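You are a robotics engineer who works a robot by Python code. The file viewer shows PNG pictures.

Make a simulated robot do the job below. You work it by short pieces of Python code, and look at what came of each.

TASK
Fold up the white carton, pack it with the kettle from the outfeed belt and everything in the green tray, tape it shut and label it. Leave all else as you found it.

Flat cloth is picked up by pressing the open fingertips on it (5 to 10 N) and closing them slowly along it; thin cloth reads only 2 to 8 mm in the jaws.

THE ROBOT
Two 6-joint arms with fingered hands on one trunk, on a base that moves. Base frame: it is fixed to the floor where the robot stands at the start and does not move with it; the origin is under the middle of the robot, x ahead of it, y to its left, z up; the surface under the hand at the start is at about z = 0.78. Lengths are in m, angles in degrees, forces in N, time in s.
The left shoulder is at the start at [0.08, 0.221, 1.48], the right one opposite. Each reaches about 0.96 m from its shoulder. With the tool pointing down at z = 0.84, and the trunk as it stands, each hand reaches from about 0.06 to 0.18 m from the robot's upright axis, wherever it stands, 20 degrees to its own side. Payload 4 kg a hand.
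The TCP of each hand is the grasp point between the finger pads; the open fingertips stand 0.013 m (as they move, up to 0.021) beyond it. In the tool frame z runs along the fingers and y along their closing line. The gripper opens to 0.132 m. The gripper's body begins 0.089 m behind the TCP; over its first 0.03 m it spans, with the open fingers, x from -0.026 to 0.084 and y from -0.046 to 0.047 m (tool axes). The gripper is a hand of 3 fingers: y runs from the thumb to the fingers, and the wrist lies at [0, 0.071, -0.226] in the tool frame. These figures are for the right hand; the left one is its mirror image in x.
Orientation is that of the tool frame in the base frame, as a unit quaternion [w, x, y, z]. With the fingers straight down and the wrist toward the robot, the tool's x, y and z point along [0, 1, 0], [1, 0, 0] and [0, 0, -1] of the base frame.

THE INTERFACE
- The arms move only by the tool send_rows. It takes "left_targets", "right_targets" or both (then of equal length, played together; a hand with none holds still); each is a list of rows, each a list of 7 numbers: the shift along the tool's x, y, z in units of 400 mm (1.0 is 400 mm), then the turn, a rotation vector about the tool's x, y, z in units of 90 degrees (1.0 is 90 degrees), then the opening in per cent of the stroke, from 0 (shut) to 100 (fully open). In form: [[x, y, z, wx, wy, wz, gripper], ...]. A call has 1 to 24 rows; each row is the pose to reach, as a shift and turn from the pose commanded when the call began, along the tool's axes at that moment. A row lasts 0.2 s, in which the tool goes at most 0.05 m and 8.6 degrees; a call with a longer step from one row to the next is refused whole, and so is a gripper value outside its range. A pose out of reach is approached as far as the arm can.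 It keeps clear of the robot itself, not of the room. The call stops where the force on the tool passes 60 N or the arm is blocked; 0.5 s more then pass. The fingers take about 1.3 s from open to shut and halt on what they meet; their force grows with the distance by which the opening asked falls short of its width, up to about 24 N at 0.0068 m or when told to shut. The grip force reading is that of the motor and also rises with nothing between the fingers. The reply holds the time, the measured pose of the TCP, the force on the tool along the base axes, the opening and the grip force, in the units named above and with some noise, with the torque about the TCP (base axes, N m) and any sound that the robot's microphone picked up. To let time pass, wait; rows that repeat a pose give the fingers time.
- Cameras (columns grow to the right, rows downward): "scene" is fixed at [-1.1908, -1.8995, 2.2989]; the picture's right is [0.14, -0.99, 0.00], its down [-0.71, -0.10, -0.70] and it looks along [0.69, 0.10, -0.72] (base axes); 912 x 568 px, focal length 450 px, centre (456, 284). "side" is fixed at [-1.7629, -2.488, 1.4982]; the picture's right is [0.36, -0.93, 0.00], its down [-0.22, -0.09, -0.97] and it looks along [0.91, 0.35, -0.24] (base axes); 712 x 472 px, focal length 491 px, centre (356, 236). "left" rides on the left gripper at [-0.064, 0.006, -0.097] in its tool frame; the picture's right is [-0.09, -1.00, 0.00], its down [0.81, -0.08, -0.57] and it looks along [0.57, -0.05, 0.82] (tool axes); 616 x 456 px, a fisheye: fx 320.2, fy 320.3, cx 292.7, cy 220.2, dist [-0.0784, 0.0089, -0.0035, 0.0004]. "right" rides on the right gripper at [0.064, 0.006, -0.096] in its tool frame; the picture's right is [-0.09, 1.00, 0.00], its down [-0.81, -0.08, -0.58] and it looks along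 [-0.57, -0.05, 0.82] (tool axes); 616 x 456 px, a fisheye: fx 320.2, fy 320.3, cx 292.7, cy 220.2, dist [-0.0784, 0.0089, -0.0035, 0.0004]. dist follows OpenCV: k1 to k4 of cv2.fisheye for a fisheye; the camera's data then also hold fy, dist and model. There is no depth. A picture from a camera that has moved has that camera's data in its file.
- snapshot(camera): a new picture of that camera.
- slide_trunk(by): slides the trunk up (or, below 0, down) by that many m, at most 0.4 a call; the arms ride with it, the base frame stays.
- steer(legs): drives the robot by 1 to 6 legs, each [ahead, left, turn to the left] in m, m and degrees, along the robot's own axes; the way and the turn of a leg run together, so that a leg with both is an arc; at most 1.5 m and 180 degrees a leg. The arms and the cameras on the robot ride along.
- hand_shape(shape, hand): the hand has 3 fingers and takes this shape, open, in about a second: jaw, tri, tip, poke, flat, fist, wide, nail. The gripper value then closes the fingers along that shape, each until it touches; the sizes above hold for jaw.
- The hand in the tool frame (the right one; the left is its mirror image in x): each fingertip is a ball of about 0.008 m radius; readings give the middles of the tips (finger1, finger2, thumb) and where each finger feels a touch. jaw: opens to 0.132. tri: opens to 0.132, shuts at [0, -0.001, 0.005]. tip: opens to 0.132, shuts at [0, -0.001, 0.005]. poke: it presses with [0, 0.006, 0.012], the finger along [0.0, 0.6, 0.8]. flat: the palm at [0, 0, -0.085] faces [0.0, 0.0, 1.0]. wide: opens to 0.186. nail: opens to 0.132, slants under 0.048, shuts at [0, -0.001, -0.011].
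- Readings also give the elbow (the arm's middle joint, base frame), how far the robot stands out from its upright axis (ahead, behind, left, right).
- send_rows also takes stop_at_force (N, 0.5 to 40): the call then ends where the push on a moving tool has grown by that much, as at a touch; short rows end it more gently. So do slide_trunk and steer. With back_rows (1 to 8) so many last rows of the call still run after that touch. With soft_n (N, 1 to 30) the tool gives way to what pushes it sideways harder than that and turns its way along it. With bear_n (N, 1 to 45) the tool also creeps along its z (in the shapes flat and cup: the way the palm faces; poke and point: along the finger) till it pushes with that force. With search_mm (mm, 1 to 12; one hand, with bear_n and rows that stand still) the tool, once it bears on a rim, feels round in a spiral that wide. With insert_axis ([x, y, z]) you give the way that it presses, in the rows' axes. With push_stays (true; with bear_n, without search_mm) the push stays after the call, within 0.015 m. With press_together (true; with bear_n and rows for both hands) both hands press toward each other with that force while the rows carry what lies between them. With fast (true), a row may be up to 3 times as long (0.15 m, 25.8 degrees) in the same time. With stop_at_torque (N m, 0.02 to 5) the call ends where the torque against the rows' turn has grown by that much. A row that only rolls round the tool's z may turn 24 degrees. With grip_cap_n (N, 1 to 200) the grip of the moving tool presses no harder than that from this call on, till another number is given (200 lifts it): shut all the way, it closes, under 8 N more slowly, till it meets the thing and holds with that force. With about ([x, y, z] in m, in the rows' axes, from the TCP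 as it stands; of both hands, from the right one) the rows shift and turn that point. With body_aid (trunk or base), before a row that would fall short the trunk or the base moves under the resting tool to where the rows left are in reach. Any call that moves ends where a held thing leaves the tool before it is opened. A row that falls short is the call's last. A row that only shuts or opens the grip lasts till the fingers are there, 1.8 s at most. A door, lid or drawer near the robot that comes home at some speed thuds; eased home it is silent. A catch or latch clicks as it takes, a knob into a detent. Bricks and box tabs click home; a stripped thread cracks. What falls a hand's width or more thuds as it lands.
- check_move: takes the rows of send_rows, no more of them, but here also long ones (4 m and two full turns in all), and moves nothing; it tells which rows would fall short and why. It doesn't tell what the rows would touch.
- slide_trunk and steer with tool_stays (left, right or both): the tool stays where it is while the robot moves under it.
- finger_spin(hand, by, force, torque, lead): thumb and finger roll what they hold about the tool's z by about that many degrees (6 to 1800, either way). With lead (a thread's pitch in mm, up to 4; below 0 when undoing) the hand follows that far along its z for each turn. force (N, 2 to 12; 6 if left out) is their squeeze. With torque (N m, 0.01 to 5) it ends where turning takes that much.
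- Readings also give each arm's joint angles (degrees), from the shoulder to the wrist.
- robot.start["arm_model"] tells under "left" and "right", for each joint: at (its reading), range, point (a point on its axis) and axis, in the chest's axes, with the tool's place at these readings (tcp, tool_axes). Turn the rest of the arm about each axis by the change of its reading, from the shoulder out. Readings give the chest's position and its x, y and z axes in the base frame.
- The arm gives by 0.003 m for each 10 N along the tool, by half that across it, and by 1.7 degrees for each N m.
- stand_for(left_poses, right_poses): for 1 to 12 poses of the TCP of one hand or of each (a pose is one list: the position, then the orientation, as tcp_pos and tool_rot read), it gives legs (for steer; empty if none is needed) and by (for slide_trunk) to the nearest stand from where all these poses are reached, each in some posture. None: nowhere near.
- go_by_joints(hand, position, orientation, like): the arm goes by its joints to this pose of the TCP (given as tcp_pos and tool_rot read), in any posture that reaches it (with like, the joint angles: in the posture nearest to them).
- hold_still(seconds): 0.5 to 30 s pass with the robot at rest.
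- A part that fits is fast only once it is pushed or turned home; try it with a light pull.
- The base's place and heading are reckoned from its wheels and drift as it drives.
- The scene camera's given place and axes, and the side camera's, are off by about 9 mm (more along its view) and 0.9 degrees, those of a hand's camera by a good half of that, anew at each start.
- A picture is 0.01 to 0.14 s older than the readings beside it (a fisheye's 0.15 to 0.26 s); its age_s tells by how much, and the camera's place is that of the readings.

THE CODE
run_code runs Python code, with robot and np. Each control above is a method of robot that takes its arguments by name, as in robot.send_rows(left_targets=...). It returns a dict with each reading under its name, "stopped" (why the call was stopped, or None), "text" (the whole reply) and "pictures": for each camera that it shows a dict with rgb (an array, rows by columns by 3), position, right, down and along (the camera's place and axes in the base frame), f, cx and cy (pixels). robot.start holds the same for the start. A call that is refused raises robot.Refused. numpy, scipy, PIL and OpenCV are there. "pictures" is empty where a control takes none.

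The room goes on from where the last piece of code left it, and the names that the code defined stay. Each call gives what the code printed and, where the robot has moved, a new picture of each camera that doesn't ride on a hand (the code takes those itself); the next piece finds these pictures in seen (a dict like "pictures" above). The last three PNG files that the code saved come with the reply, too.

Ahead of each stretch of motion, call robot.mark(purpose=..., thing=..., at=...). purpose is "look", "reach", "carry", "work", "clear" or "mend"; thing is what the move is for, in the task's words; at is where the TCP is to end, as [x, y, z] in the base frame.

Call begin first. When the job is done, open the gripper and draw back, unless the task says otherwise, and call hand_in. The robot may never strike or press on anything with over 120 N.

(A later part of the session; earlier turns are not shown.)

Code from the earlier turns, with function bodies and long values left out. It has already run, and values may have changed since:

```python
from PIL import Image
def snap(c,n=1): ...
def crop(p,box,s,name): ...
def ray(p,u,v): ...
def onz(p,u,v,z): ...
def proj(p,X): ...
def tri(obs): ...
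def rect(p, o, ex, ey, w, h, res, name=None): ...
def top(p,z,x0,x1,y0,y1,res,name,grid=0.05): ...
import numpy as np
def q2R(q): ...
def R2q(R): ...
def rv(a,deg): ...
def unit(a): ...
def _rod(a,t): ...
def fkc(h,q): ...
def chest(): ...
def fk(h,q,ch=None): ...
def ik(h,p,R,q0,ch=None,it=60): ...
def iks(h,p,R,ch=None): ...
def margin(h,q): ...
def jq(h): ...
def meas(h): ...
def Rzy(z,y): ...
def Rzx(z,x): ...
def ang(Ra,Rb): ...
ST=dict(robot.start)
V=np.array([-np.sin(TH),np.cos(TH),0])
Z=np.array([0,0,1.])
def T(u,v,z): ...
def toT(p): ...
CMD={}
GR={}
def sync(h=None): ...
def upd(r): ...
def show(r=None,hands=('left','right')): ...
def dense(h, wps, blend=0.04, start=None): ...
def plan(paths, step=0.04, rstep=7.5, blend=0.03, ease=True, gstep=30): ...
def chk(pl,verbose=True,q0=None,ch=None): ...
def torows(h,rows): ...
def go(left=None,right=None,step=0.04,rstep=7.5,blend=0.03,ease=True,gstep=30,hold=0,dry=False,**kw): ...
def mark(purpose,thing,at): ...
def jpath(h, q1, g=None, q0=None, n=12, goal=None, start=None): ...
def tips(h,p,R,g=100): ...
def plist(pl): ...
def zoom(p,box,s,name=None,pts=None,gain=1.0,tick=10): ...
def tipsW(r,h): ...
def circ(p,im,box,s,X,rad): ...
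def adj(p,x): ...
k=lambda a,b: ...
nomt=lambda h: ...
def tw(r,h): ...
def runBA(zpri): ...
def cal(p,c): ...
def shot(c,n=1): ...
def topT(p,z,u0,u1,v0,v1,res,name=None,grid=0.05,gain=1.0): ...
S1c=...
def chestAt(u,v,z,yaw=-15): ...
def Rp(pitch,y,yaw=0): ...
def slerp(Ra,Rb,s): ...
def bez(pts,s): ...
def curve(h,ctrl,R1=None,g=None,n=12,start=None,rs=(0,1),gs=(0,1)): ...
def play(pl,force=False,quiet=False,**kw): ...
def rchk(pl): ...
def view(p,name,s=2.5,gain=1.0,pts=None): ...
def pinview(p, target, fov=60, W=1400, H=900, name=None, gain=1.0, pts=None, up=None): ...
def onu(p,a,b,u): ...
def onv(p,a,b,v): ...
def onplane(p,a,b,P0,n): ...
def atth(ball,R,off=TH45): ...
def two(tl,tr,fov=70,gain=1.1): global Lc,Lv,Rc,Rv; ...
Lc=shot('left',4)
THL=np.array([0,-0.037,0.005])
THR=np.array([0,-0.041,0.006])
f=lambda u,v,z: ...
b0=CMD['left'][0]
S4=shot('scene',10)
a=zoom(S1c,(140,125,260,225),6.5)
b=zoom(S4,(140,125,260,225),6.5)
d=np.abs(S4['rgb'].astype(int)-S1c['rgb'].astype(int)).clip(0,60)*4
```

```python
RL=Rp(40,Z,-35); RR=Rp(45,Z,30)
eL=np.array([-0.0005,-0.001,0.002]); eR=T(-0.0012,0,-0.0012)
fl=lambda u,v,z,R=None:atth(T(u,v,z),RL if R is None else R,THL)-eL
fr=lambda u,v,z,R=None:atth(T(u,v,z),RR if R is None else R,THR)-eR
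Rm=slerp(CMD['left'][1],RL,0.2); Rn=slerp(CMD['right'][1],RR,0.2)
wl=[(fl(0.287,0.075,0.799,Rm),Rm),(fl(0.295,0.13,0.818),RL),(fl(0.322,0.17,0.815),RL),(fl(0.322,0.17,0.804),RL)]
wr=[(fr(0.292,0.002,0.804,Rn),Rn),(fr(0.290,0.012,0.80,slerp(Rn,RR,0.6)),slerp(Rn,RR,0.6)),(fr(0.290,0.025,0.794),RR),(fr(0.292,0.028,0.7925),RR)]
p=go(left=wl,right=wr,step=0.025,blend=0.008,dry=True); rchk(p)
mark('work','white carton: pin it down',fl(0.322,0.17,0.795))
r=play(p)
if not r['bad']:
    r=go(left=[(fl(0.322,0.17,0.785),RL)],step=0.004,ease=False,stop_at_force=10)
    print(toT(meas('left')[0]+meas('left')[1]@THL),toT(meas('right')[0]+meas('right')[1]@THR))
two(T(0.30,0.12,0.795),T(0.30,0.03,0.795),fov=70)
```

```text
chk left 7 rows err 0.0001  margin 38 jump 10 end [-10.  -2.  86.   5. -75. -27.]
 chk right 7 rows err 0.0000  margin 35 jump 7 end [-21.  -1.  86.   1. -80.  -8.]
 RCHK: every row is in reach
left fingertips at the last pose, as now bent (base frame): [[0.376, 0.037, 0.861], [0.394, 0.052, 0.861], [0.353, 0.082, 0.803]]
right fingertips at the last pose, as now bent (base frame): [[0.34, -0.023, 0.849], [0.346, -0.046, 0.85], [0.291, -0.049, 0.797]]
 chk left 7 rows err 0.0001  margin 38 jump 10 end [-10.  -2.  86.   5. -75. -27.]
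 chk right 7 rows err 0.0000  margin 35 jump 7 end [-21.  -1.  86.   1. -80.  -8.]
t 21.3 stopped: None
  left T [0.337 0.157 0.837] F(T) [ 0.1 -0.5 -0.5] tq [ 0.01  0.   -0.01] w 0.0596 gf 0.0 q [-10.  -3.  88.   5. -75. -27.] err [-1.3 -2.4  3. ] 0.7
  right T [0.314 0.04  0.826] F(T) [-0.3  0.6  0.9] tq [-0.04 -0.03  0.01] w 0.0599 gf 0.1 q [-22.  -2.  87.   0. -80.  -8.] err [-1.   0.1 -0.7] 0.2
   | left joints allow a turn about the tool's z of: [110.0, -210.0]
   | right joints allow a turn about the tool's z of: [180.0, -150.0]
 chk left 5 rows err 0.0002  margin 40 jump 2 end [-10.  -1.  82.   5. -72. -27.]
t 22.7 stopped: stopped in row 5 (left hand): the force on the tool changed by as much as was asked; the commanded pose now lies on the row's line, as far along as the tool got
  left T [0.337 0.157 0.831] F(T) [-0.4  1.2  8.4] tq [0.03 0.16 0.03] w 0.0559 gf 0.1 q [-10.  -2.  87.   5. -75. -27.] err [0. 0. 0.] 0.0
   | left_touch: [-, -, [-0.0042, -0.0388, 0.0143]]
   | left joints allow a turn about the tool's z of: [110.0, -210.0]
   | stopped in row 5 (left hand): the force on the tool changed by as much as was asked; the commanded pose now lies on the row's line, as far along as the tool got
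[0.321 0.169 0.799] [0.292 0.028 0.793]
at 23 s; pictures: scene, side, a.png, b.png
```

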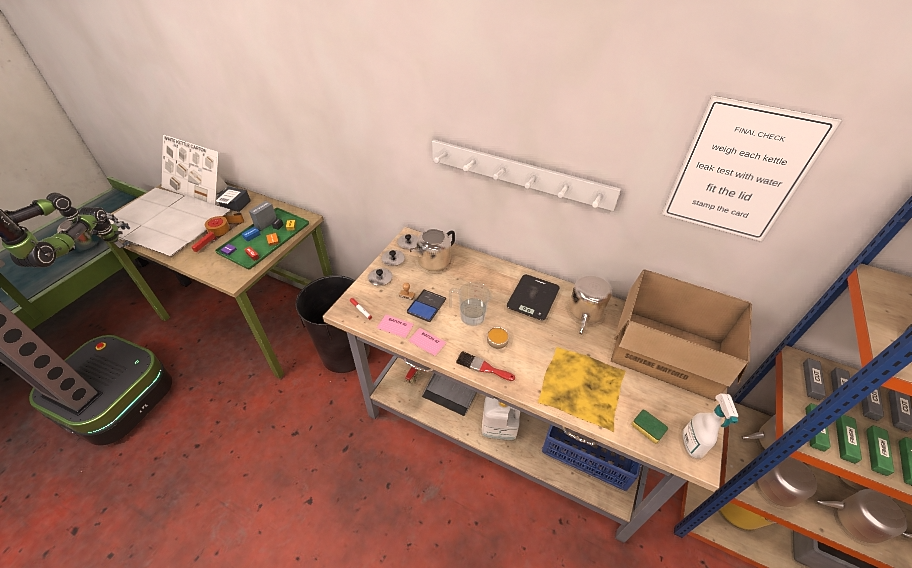

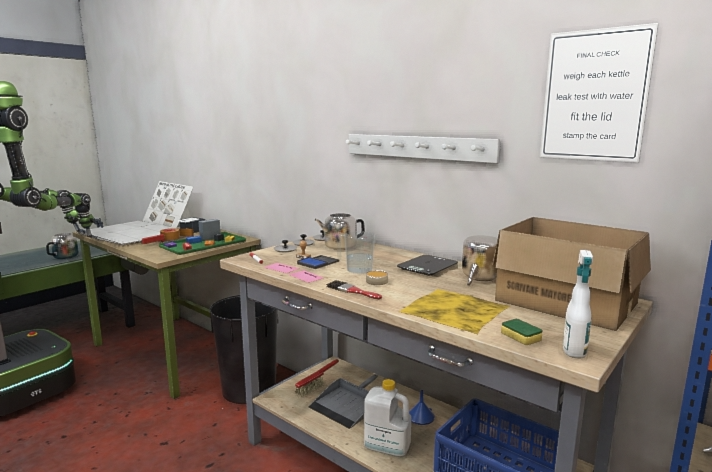

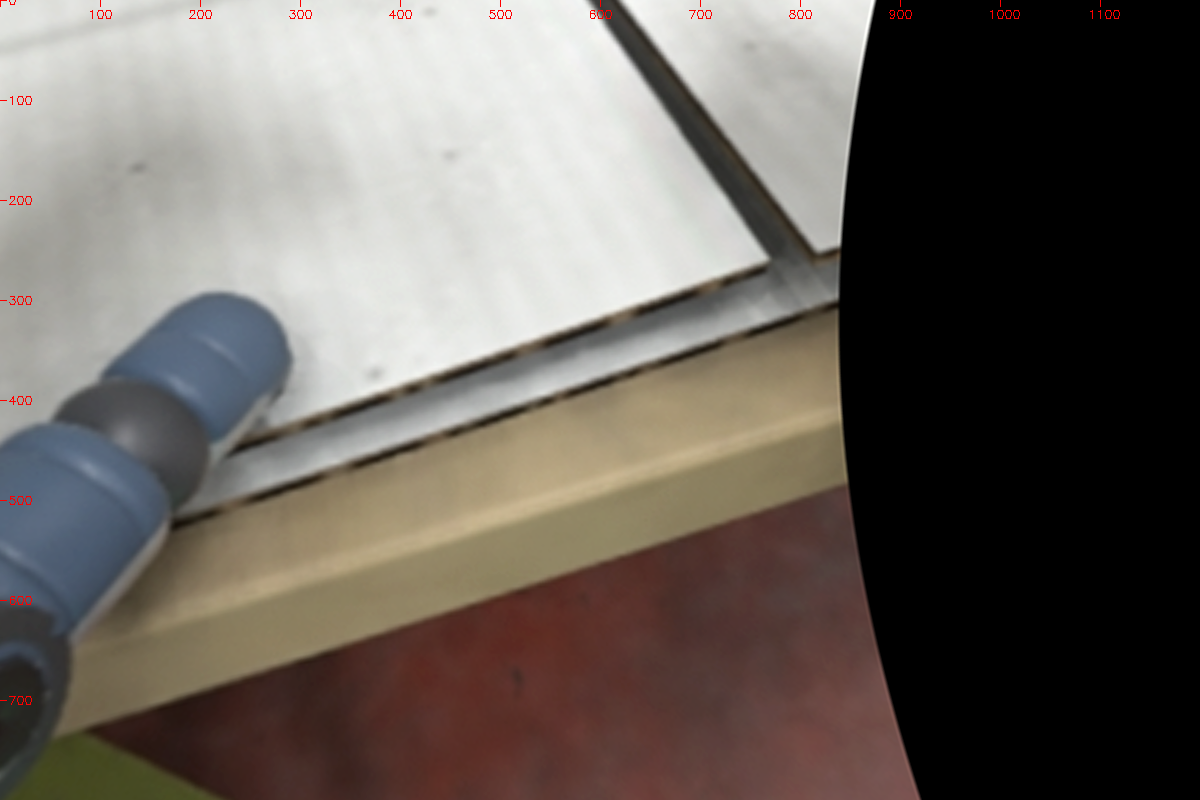

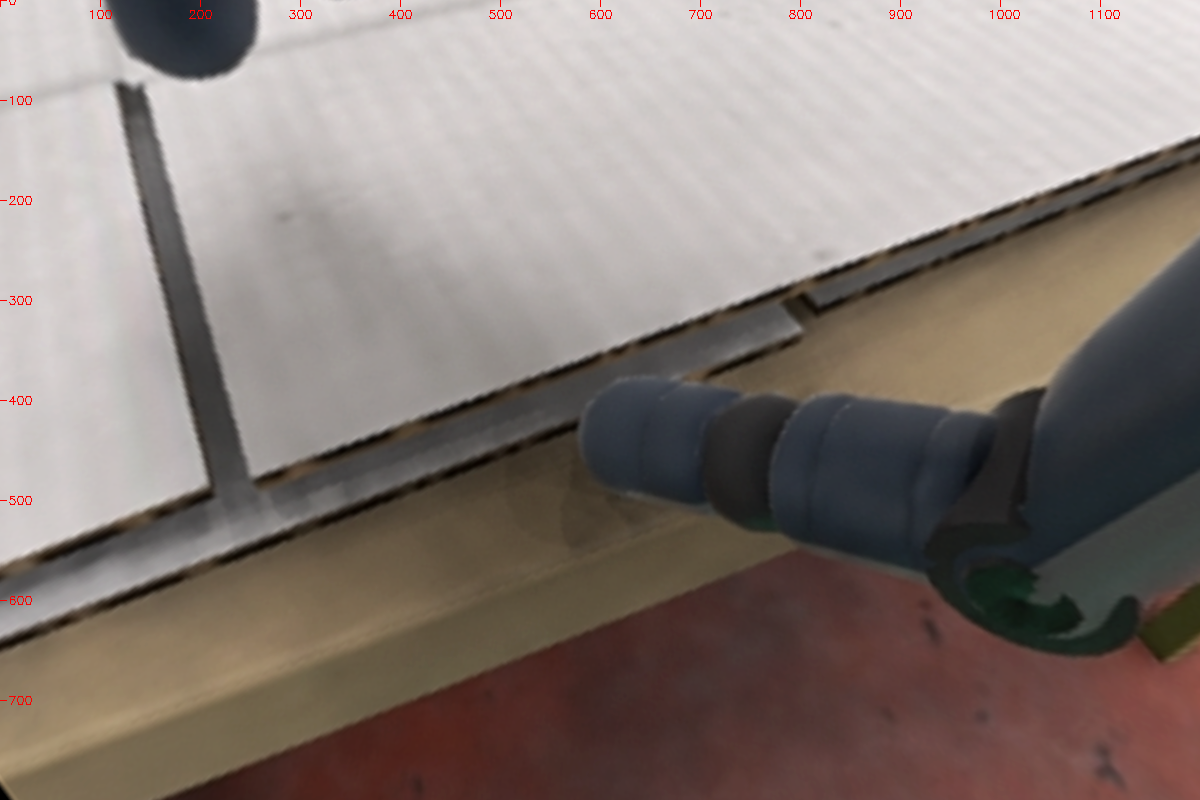

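```python
mark('work','white carton: lift the upper flap',fr(0.305,0.028,0.7905))
r=go(right=[(fr(0.296,0.028,0.790),RR),(fr(0.308,0.028,0.790),RR)],step=0.003,blend=0.001,ease=False,stop_at_force=3)
def tw_(h):
    # touch points in table frame
    out=[]
    for l in ST['text'].split('\n'):
        if l.startswith(h+'_touch'):
            for t in eval(l.split(':',1)[1].replace('-,','None,').replace('-]','None]')):
                out.append(None if t is None else toT(meas(h)[0]+meas(h)[1]@np.array(t)).round(4))
    return out
print('ball',toT(meas('right')[0]+meas('right')[1]@THR),'touch',tw_('right'),tw_('left'))
two(T(0.30,0.12,0.795),T(0.30,0.03,0.795),fov=50)
```

```text
chk right 6 rows err 0.0001  margin 36 jump 2 end [-21.   1.  83.   1. -79.  -9.]
t 24.5 stopped: stopped in row 6 (right hand): the force on the tool changed by as much as was asked; the commanded pose now lies on the row's line, as far along as the tool got
  right T [0.324 0.039 0.824] F(T) [-1.5 -0.2 -0.8] tq [-0.01  0.03 -0.02] w 0.061 gf 0.0 q [-21.  -0.  85.   1. -80.  -9.] err [0. 0. 0.] 0.0
   | left_touch: [-, -, [-0.0053, -0.0441, 0.014]]
   | right_touch: [-, -, [-0.0035, -0.0339, 0.0084]]
   | right joints allow a turn about the tool's z of: [180.0, -150.0]
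   | stopped in row 6 (right hand): the force on the tool changed by as much as was asked; the commanded pose now lies on the row's line, as far along as the tool got
ball [0.302 0.027 0.791] touch [None, None, array([0.31 , 0.027, 0.794])] [None, None, array([0.323, 0.161, 0.791])]
at 25 s; pictures: scene, side, a.png, b.png
```

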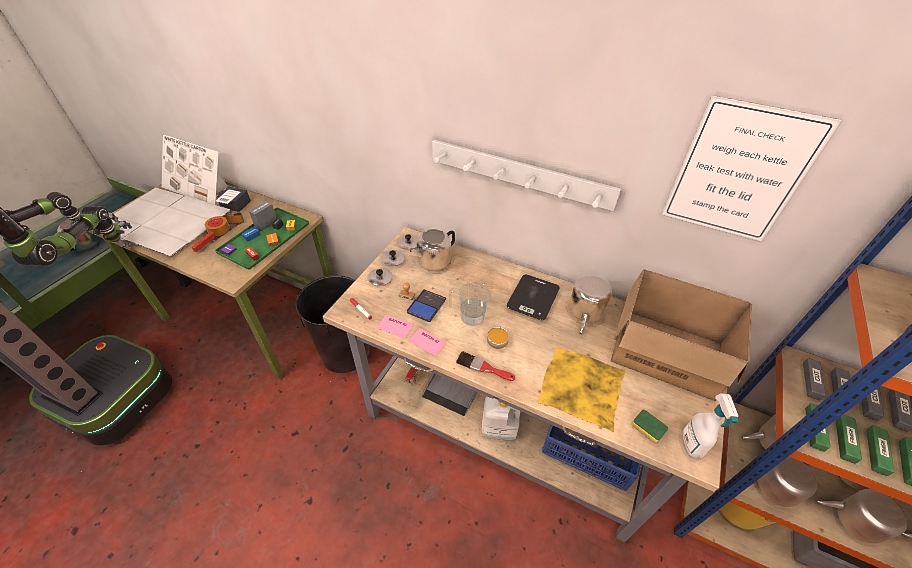

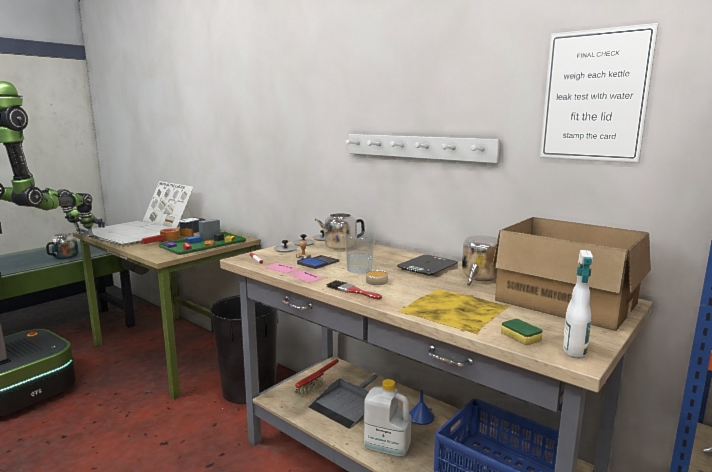

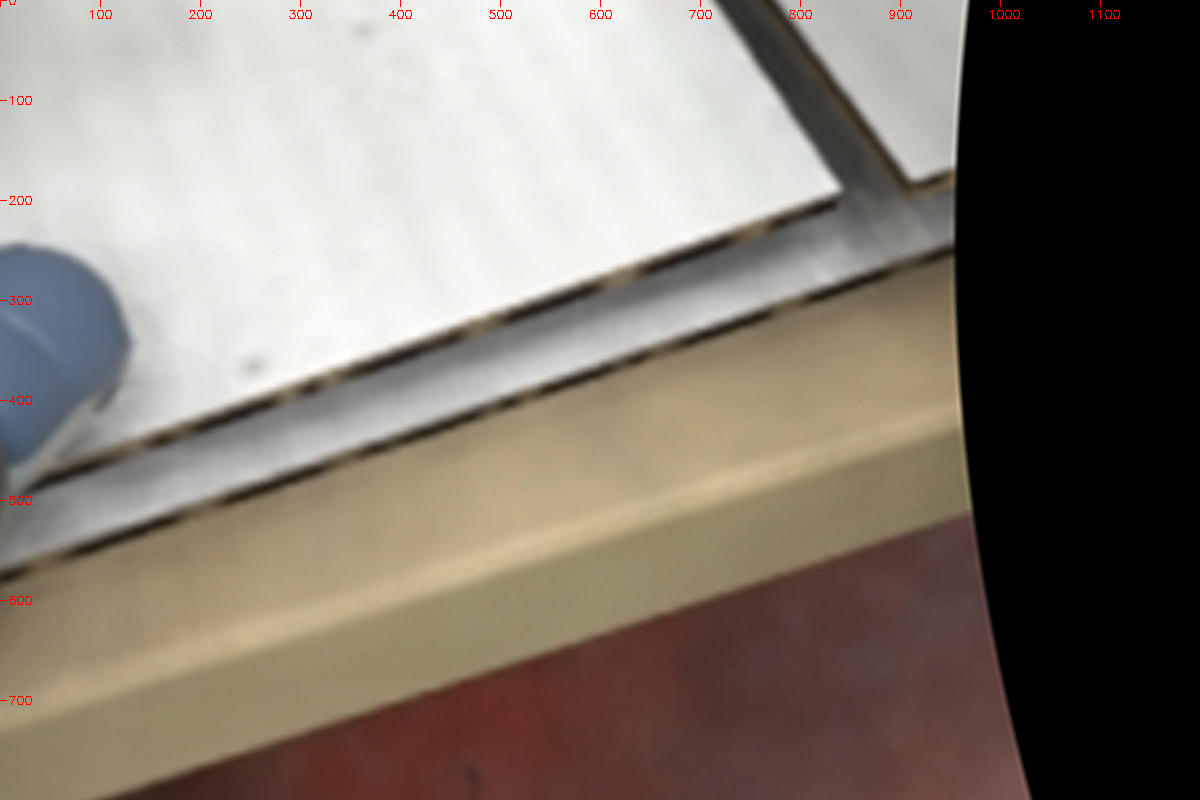

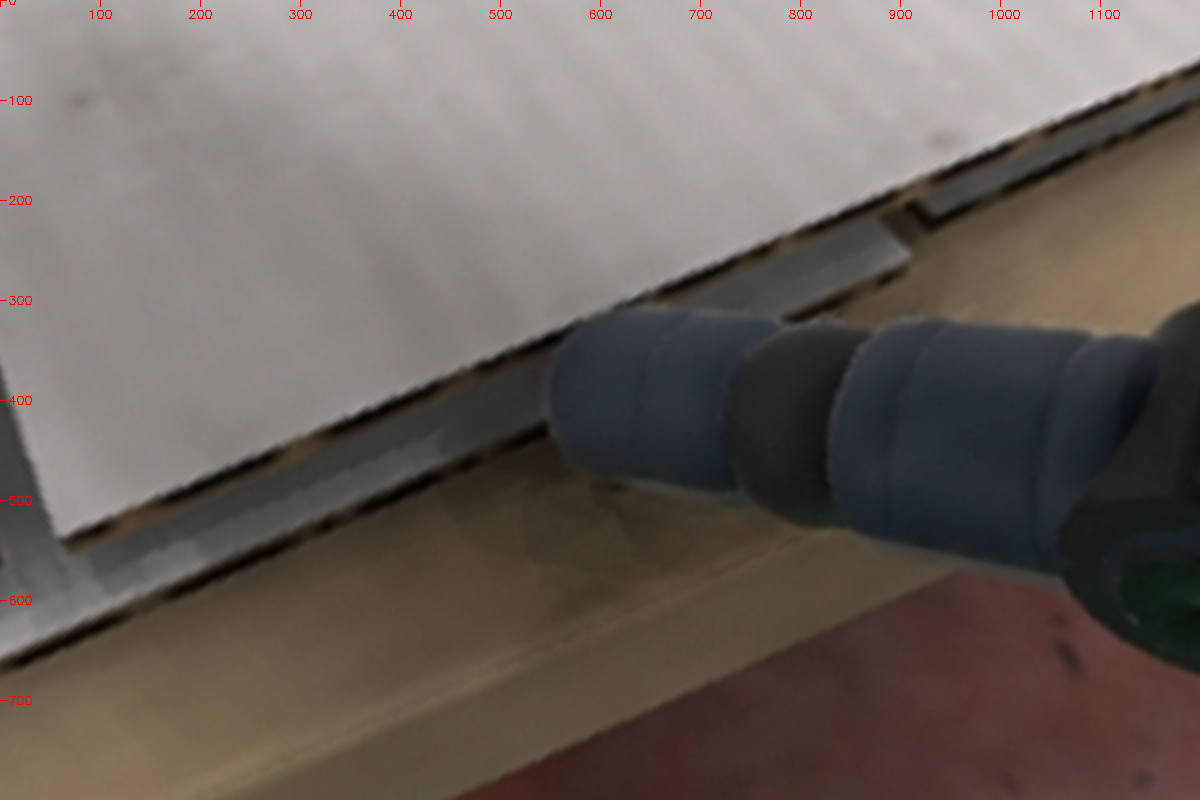

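```python
cp=np.array([-0.0035,-0.0339,0.0084]); p0,R0_=CMD['right']; c0=p0+R0_@cp
def rollpose(du,dz,deg):
    R=rv(V,-deg)@R0_; return (c0+T(du,0,dz)-R@cp,R)
r=go(right=[rollpose(0.0012,0.001,0),rollpose(0.0018,0.008,8),rollpose(0.003,0.016,22)],step=0.006,rstep=4,blend=0.001,hold=2)
print('ball',toT(meas('right')[0]+meas('right')[1]@THR),'touch',tw_('right'),tw_('left'))
two(T(0.30,0.12,0.795),T(0.30,0.03,0.80),fov=70)
```

```text
chk right 10 rows err 0.0002  margin 36 jump 4 end [-26. -10.  89. -11. -55.   1.]
t 26.8 stopped: None
  right T [0.314 0.039 0.843] F(T) [-3.7 -0.1 -2.5] tq [ 0.02  0.17 -0.04] w 0.061 gf 0.0 q [-27. -10.  90. -11. -55.   1.] err [-0.7  0.1 -0. ] 0.2
   | left_mean force: [0.62, -1.2, 5.24]
   | left_touch: [-, -, [-0.0049, -0.0426, 0.0144]]
   | right_mean force: [-3.39, 1.25, -2.04]
   | right_touch: [-, -, [-0.003, -0.0349, 0.0073]]
   | right joints allow a turn about the tool's z of: [170.0, -150.0]
ball [0.306 0.027 0.804] touch [None, None, array([0.311, 0.027, 0.809])] [None, None, array([0.325, 0.162, 0.792])]
at 27 s; pictures: scene, side, a.png, b.png
```

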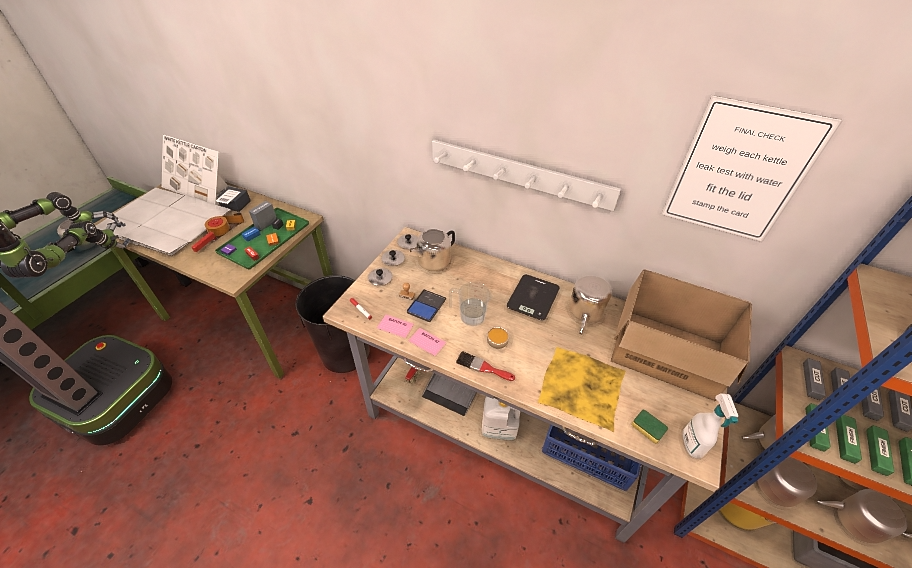

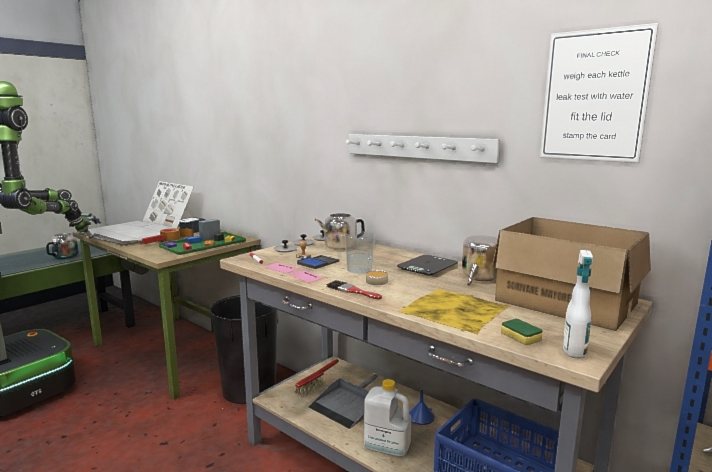

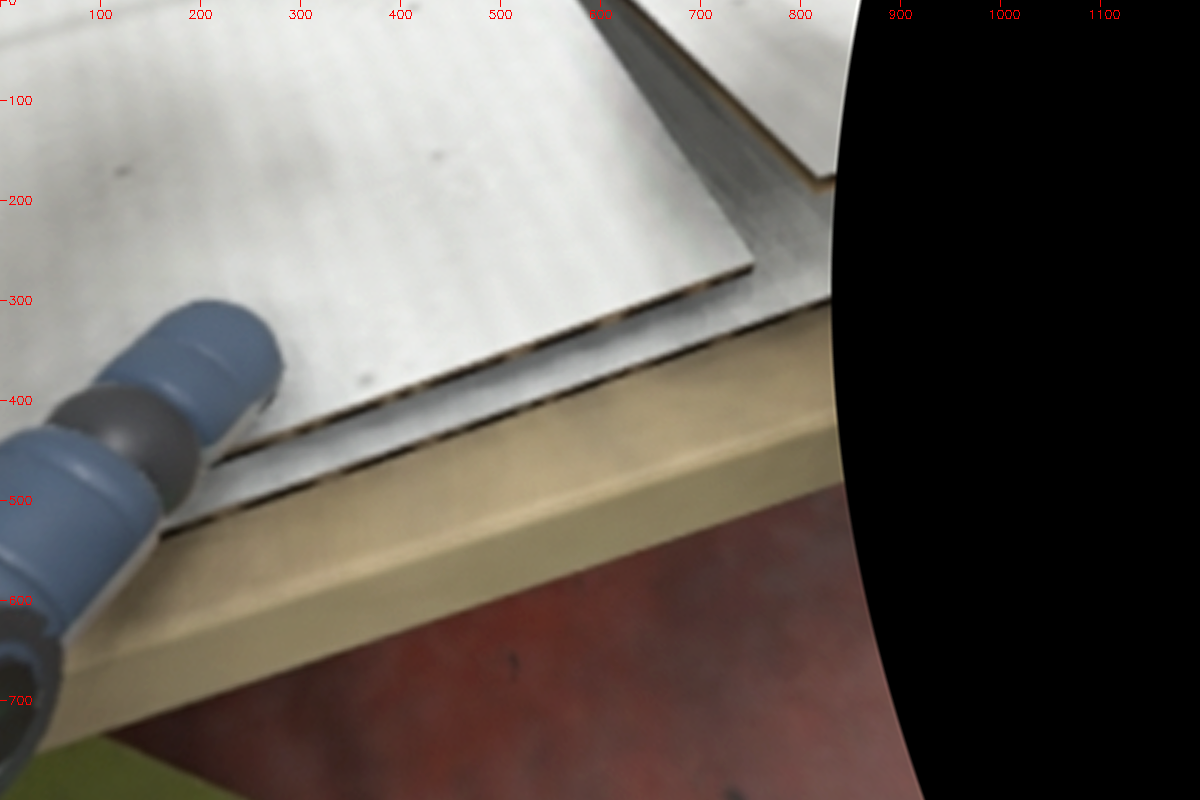

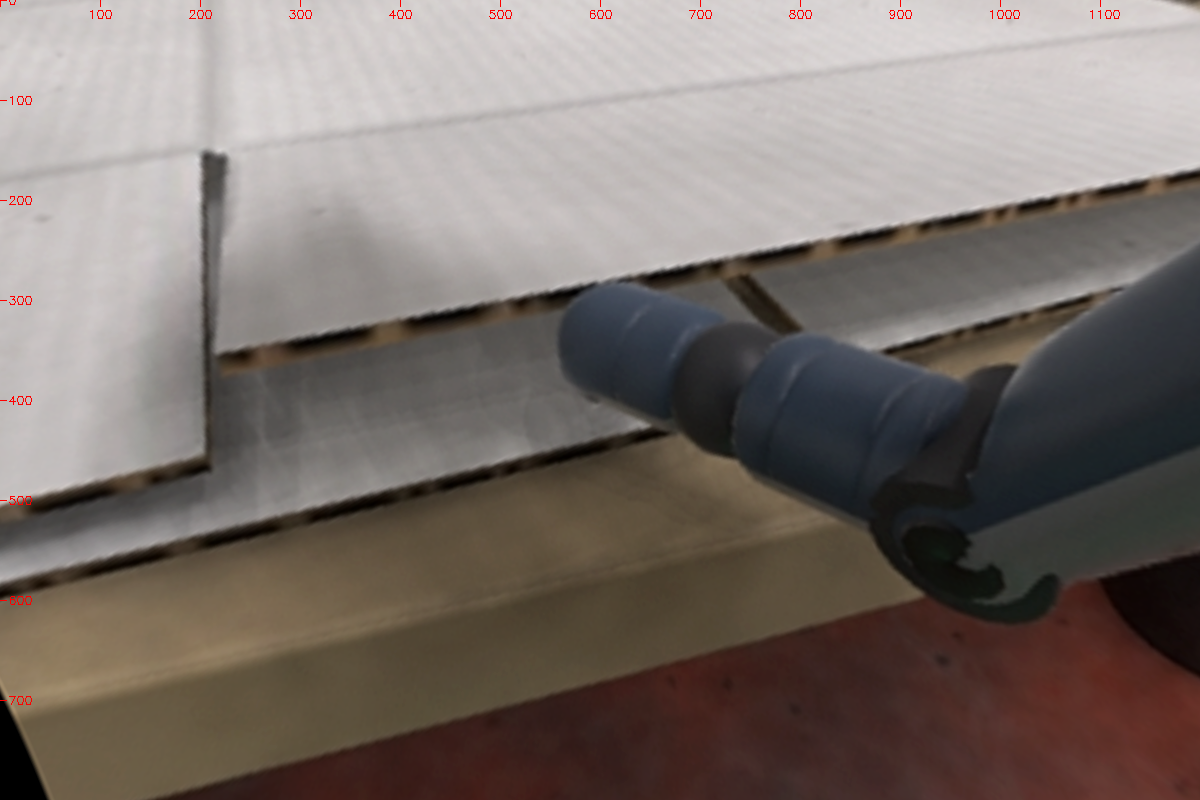

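```python
r=go(right=[rollpose(0.0045,0.026,26),rollpose(0.0075,0.037,28),rollpose(0.018,0.039,26),rollpose(0.030,0.036,20)],step=0.007,rstep=4,blend=0.002,hold=2)
print('ball',toT(meas('right')[0]+meas('right')[1]@THR),'touch',tw_('right'),tw_('left'))
two(T(0.32,0.12,0.80),T(0.32,0.03,0.82),fov=85)
```

```text
chk right 11 rows err 0.0002  margin 54 jump 3 end [-24.  -6.  89.  -8. -61.  -4.]
t 29.5 stopped: None
  right T [0.341 0.039 0.861] F(T) [-4.8  0.3 -3.7] tq [ 0.07  0.09 -0.09] w 0.0616 gf 0.1 q [-24.  -7.  90.  -9. -61.  -3.] err [-1.9 -0.3 -1.9] 0.5
   | left_mean force: [0.47, 0.4, 4.88]
   | left_touch: [-, -, [-0.0013, -0.0412, 0.0131]]
   | right_mean force: [-4.28, 1.43, -3.65]
   | right_touch: [-, -, [-0.0019, -0.0345, 0.0027]]
   | right joints allow a turn about the tool's z of: [180.0, -150.0]
ball [0.332 0.026 0.823] touch [None, None, array([0.332, 0.026, 0.83 ])] [None, None, array([0.326, 0.167, 0.795])]
at 30 s; pictures: scene, side, a.png, b.png
```

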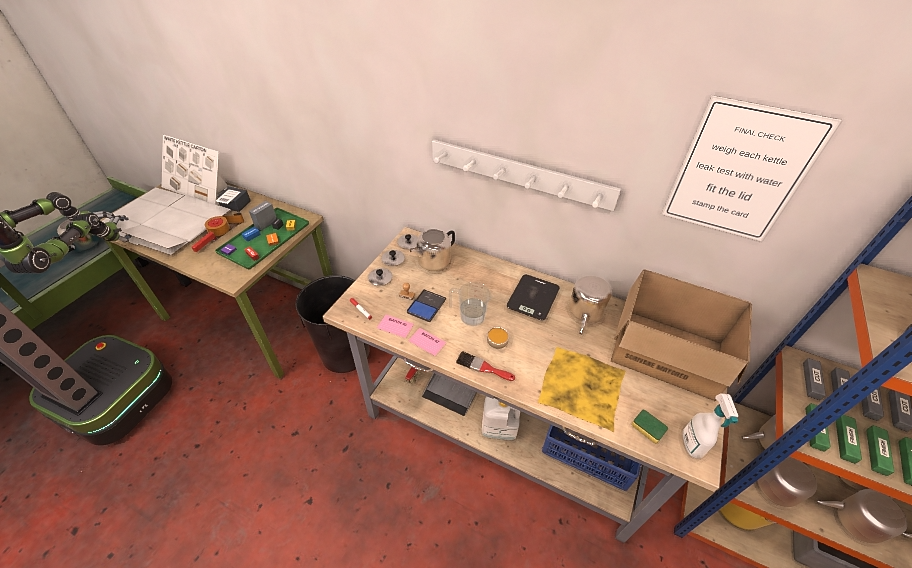

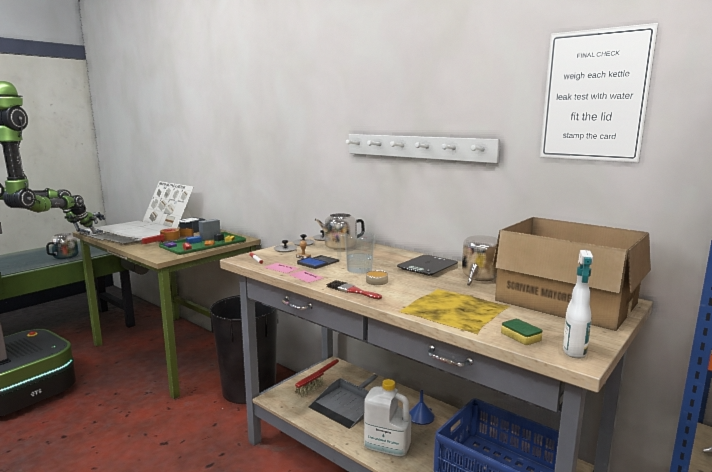

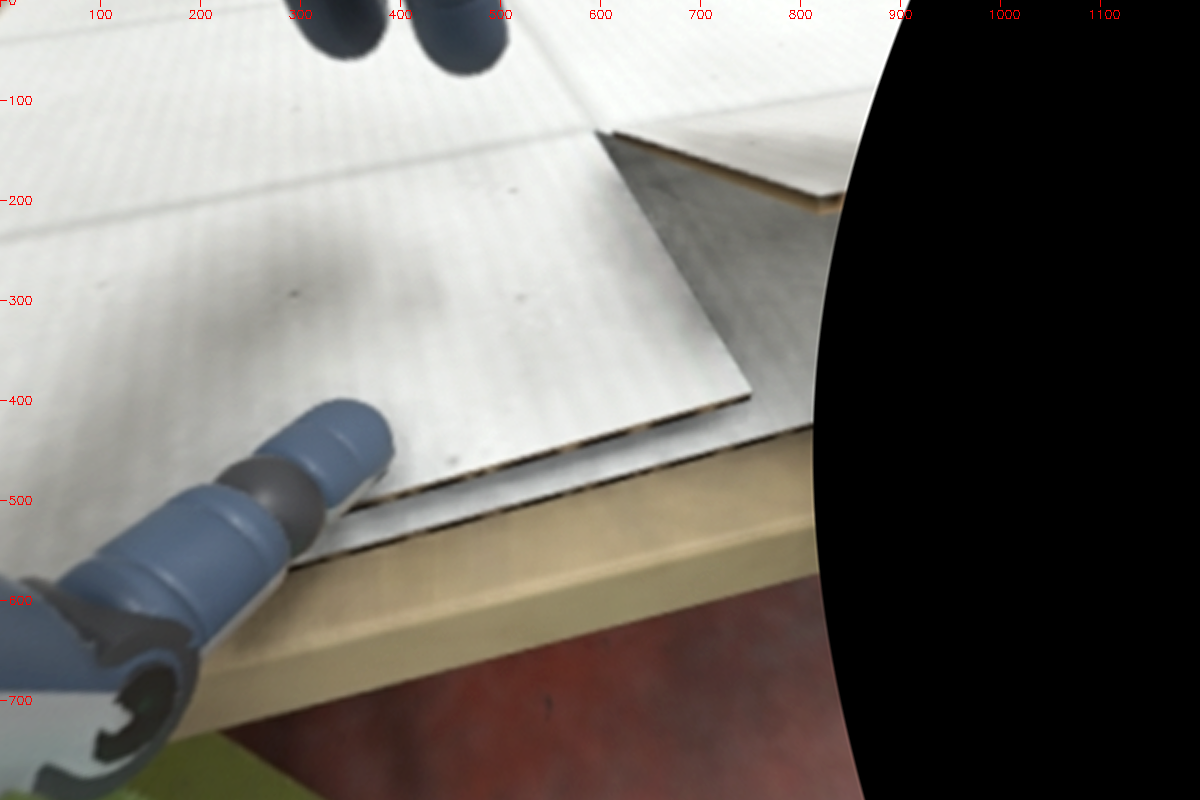

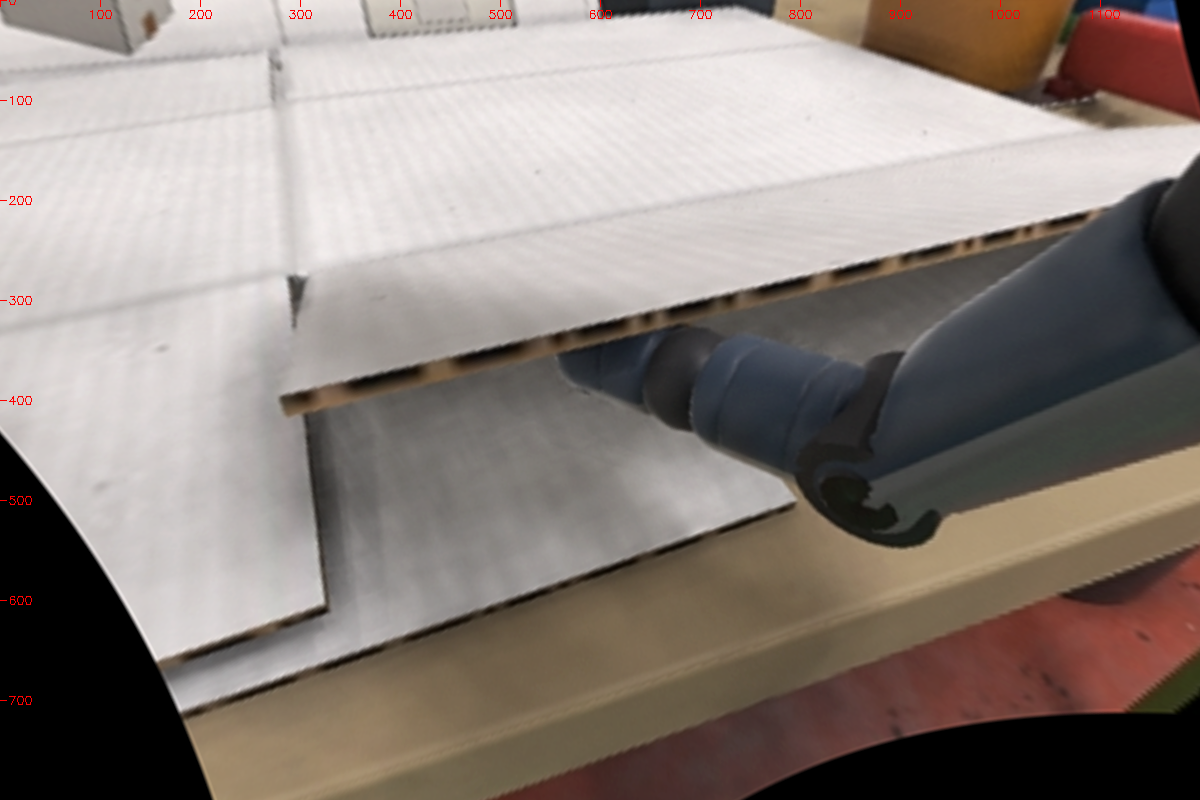

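```python
def thoff(h,g):
    a={'right':THR,'left':THL}[h]; b=np.array([0,-0.0755,0.004])
    return a+(b-a)*(g-45)/55
def ballpath(h,keys,n=6,e=None):
    # keys: (ball,R,g); interpolate so that the thumb ball follows a straight line
    p0,R0k=CMD[h]; g0=GR[h]; b0=p0+R0k@thoff(h,g0); out=[]
    for b,R,g in keys:
        for s in np.arange(1,n+1)/n:
            Rs=slerp(R0k,R,s); gs=g0+(g-g0)*s; out.append((b0+(np.array(b)-b0)*s-Rs@thoff(h,gs),Rs,gs))
        b0,R0k,g0=np.array(b),R,g
    return out
RR=Rp(14,Z,25)
mark('work','white carton: pin the lower layer from inside',T(0.333,0.008,0.793)-RR@thoff('right',100))
w=ballpath('right',[(T(0.334,0.008,0.801),RR,100)])
r=go(right=w,step=0.008,rstep=3,gstep=7,blend=0.002,hold=2)
print('ball',toT(tipsW(ST,'right')[2]),'touch',tw_('right'),tw_('left'))
two(T(0.32,0.12,0.80),T(0.32,0.03,0.82),fov=85)
```

```text
chk right 12 rows err 0.0002  margin 55 jump 2 end [-15. -10.  88.   8. -43. -13.]
t 32.5 stopped: None
  right T [0.345 0.014 0.875] F(T) [-2.6  1.4 -3.2] tq [ 0.09  0.08 -0.11] w 0.1323 gf 0.1 q [-16. -11.  89.   8. -43. -13.] err [-1.9  0.1 -0.2] 0.3
   | left_mean force: [1.08, 0.24, 4.2]
   | left_touch: [-, -, [-0.0041, -0.0422, 0.0144]]
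   | right_mean force: [-3.42, 2.13, -2.06]
   | right_touch: [-, -, [-0.0013, -0.0571, -0.022]]
   | right joints allow a turn about the tool's z of: [170.0, -150.0]
ball [0.334 0.009 0.802] touch [None, None, array([ 0.314, -0.002,  0.825])] [None, None, array([0.325, 0.164, 0.793])]
at 32 s; pictures: scene, side, a.png, b.png
```

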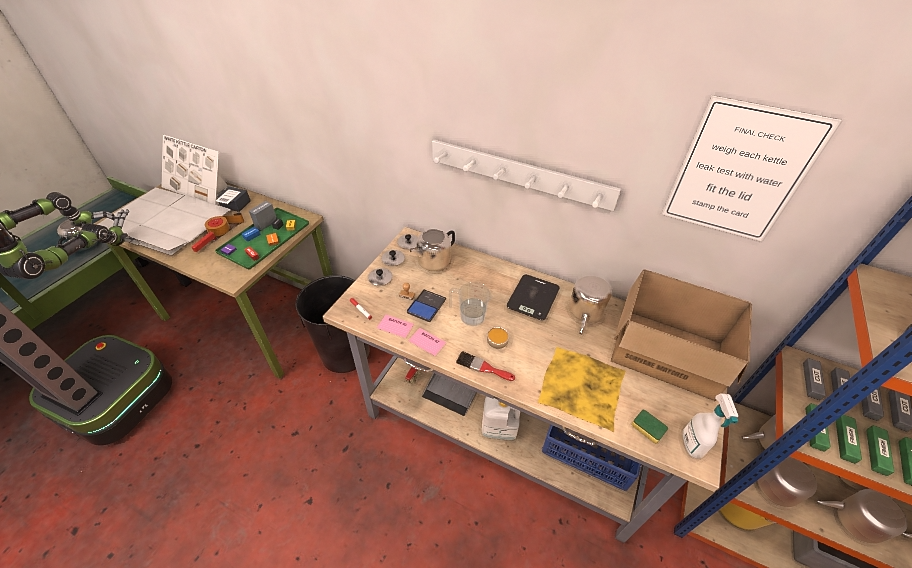

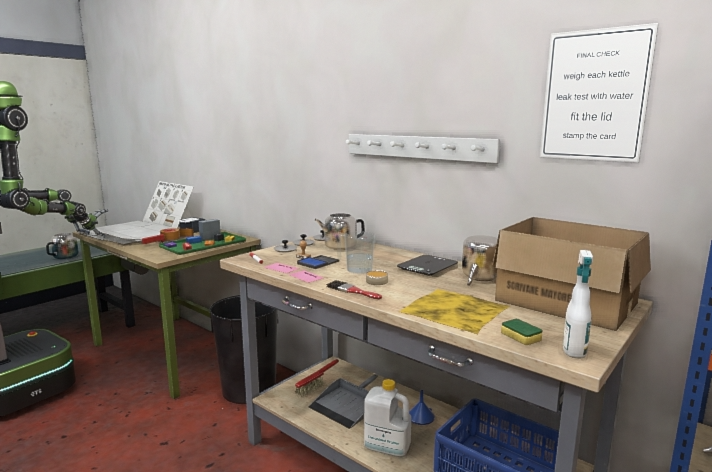

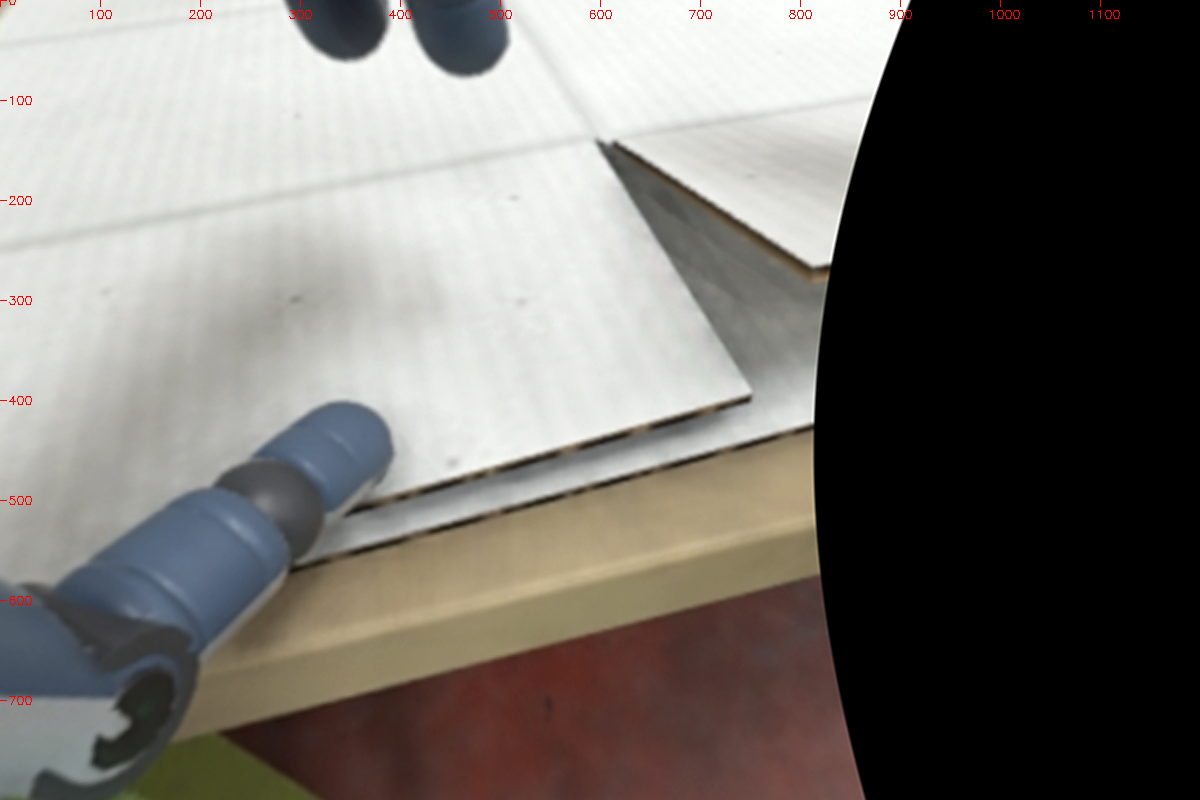

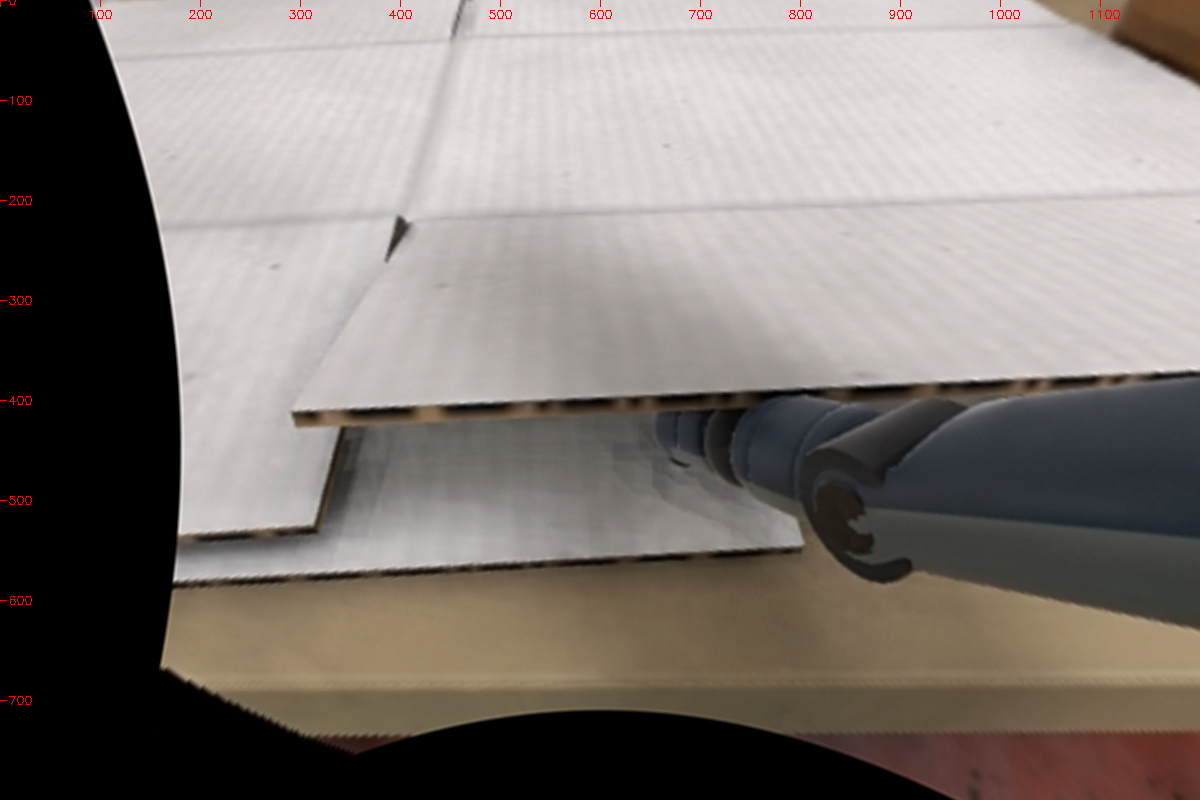

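```python
RR=Rp(24,Z,30)
r=go(right=ballpath('right',[(T(0.341,0.016,0.7955),RR,100)]),step=0.008,rstep=3.5,blend=0.002)
b0=CMD['right'][0]
r=go(right=[(b0-0.012*Z,)],step=0.003,ease=False,stop_at_force=8)
print('ball',toT(tipsW(ST,'right')[2]),'touch',tw_('right'),tw_('left'))
RL=Rp(30,Z,-35)
mark('reach','white carton: short flap',T(0.30,0.12,0.84))
w=ballpath('left',[(T(0.318,0.167,0.822),CMD['left'][1],45),(T(0.29,0.145,0.826),RL,45),(T(0.283,0.13,0.812),RL,45)],n=3)
r=go(left=w,step=0.018,blend=0.008,hold=2)
print('ball',toT(tipsW(ST,'right')[2]),'touch',tw_('right'),tw_('left'))
two(T(0.32,0.12,0.80),T(0.32,0.03,0.82),fov=85)
```

```text
chk right 5 rows err 0.0002  margin 56 jump 4 end [-15.  -4.  87.   7. -57. -17.]
t 34.1 stopped: None
  right T [0.363 0.028 0.865] F(T) [-5.5 -1.8 -0.7] tq [-0.01  0.16 -0.08] w 0.1317 gf 0.1 q [-15.  -5.  88.   7. -58. -17.] err [-1.6 -1.3 -1.3] 0.4
   | left_touch: [-, -, [-0.0052, -0.0438, 0.0144]]
   | right_touch: [-, -, [-0.0031, -0.0541, -0.0358]]
   | right joints allow a turn about the tool's z of: [180.0, -140.0]
 chk right 4 rows err 0.0001  margin 58 jump 2 end [-15.  -4.  84.   8. -56. -17.]
t 35.4 stopped: stopped in row 4 (right hand): the force on the tool changed by as much as was asked; the commanded pose now lies on the row's line, as far along as the tool got
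  right T [0.363 0.028 0.863] F(T) [-3.8  0.1  2.5] tq [ 0.05  0.1  -0.15] w 0.1321 gf 0.0 q [-15.  -5.  87.   7. -58. -16.] err [0. 0. 0.] 0.0
   | left_touch: [-, -, [-0.0057, -0.0426, 0.0139]]
   | right_touch: [-, -, [-0.0033, -0.0529, -0.0361]]
   | right joints allow a turn about the tool's z of: [180.0, -140.0]
   | stopped in row 4 (right hand): the force on the tool changed by as much as was asked; the commanded pose now lies on the row's line, as far along as the tool got
ball [0.341 0.015 0.794] touch [None, None, array([ 0.317, -0.002,  0.829])] [None, None, array([0.323, 0.163, 0.793])]
 chk left 9 rows err 0.0001  margin 38 jump 5 end [-15. -11.  93.   8. -63. -22.]
t 37.7 stopped: None
  left T [0.297 0.121 0.85 ] F(T) [-0.9  0.1  1. ] tq [-0.01 -0.   -0.03] w 0.0594 gf 0.1 q [-15. -12.  94.   8. -64. -22.] err [ 2.4 -0.7  3.7] 0.3
   | left_mean force: [-0.12, -0.31, -0.2]
   | right_mean force: [-4.57, 2.32, 7.15]
   | right_touch: [-, -, [-0.0025, -0.0841, 0.0103]]
   | left joints allow a turn about the tool's z of: [140.0, -190.0]
ball [0.341 0.017 0.795] touch [None, None, array([0.344, 0.015, 0.784])] []
at 38 s; pictures: scene, side, a.png, b.png
```

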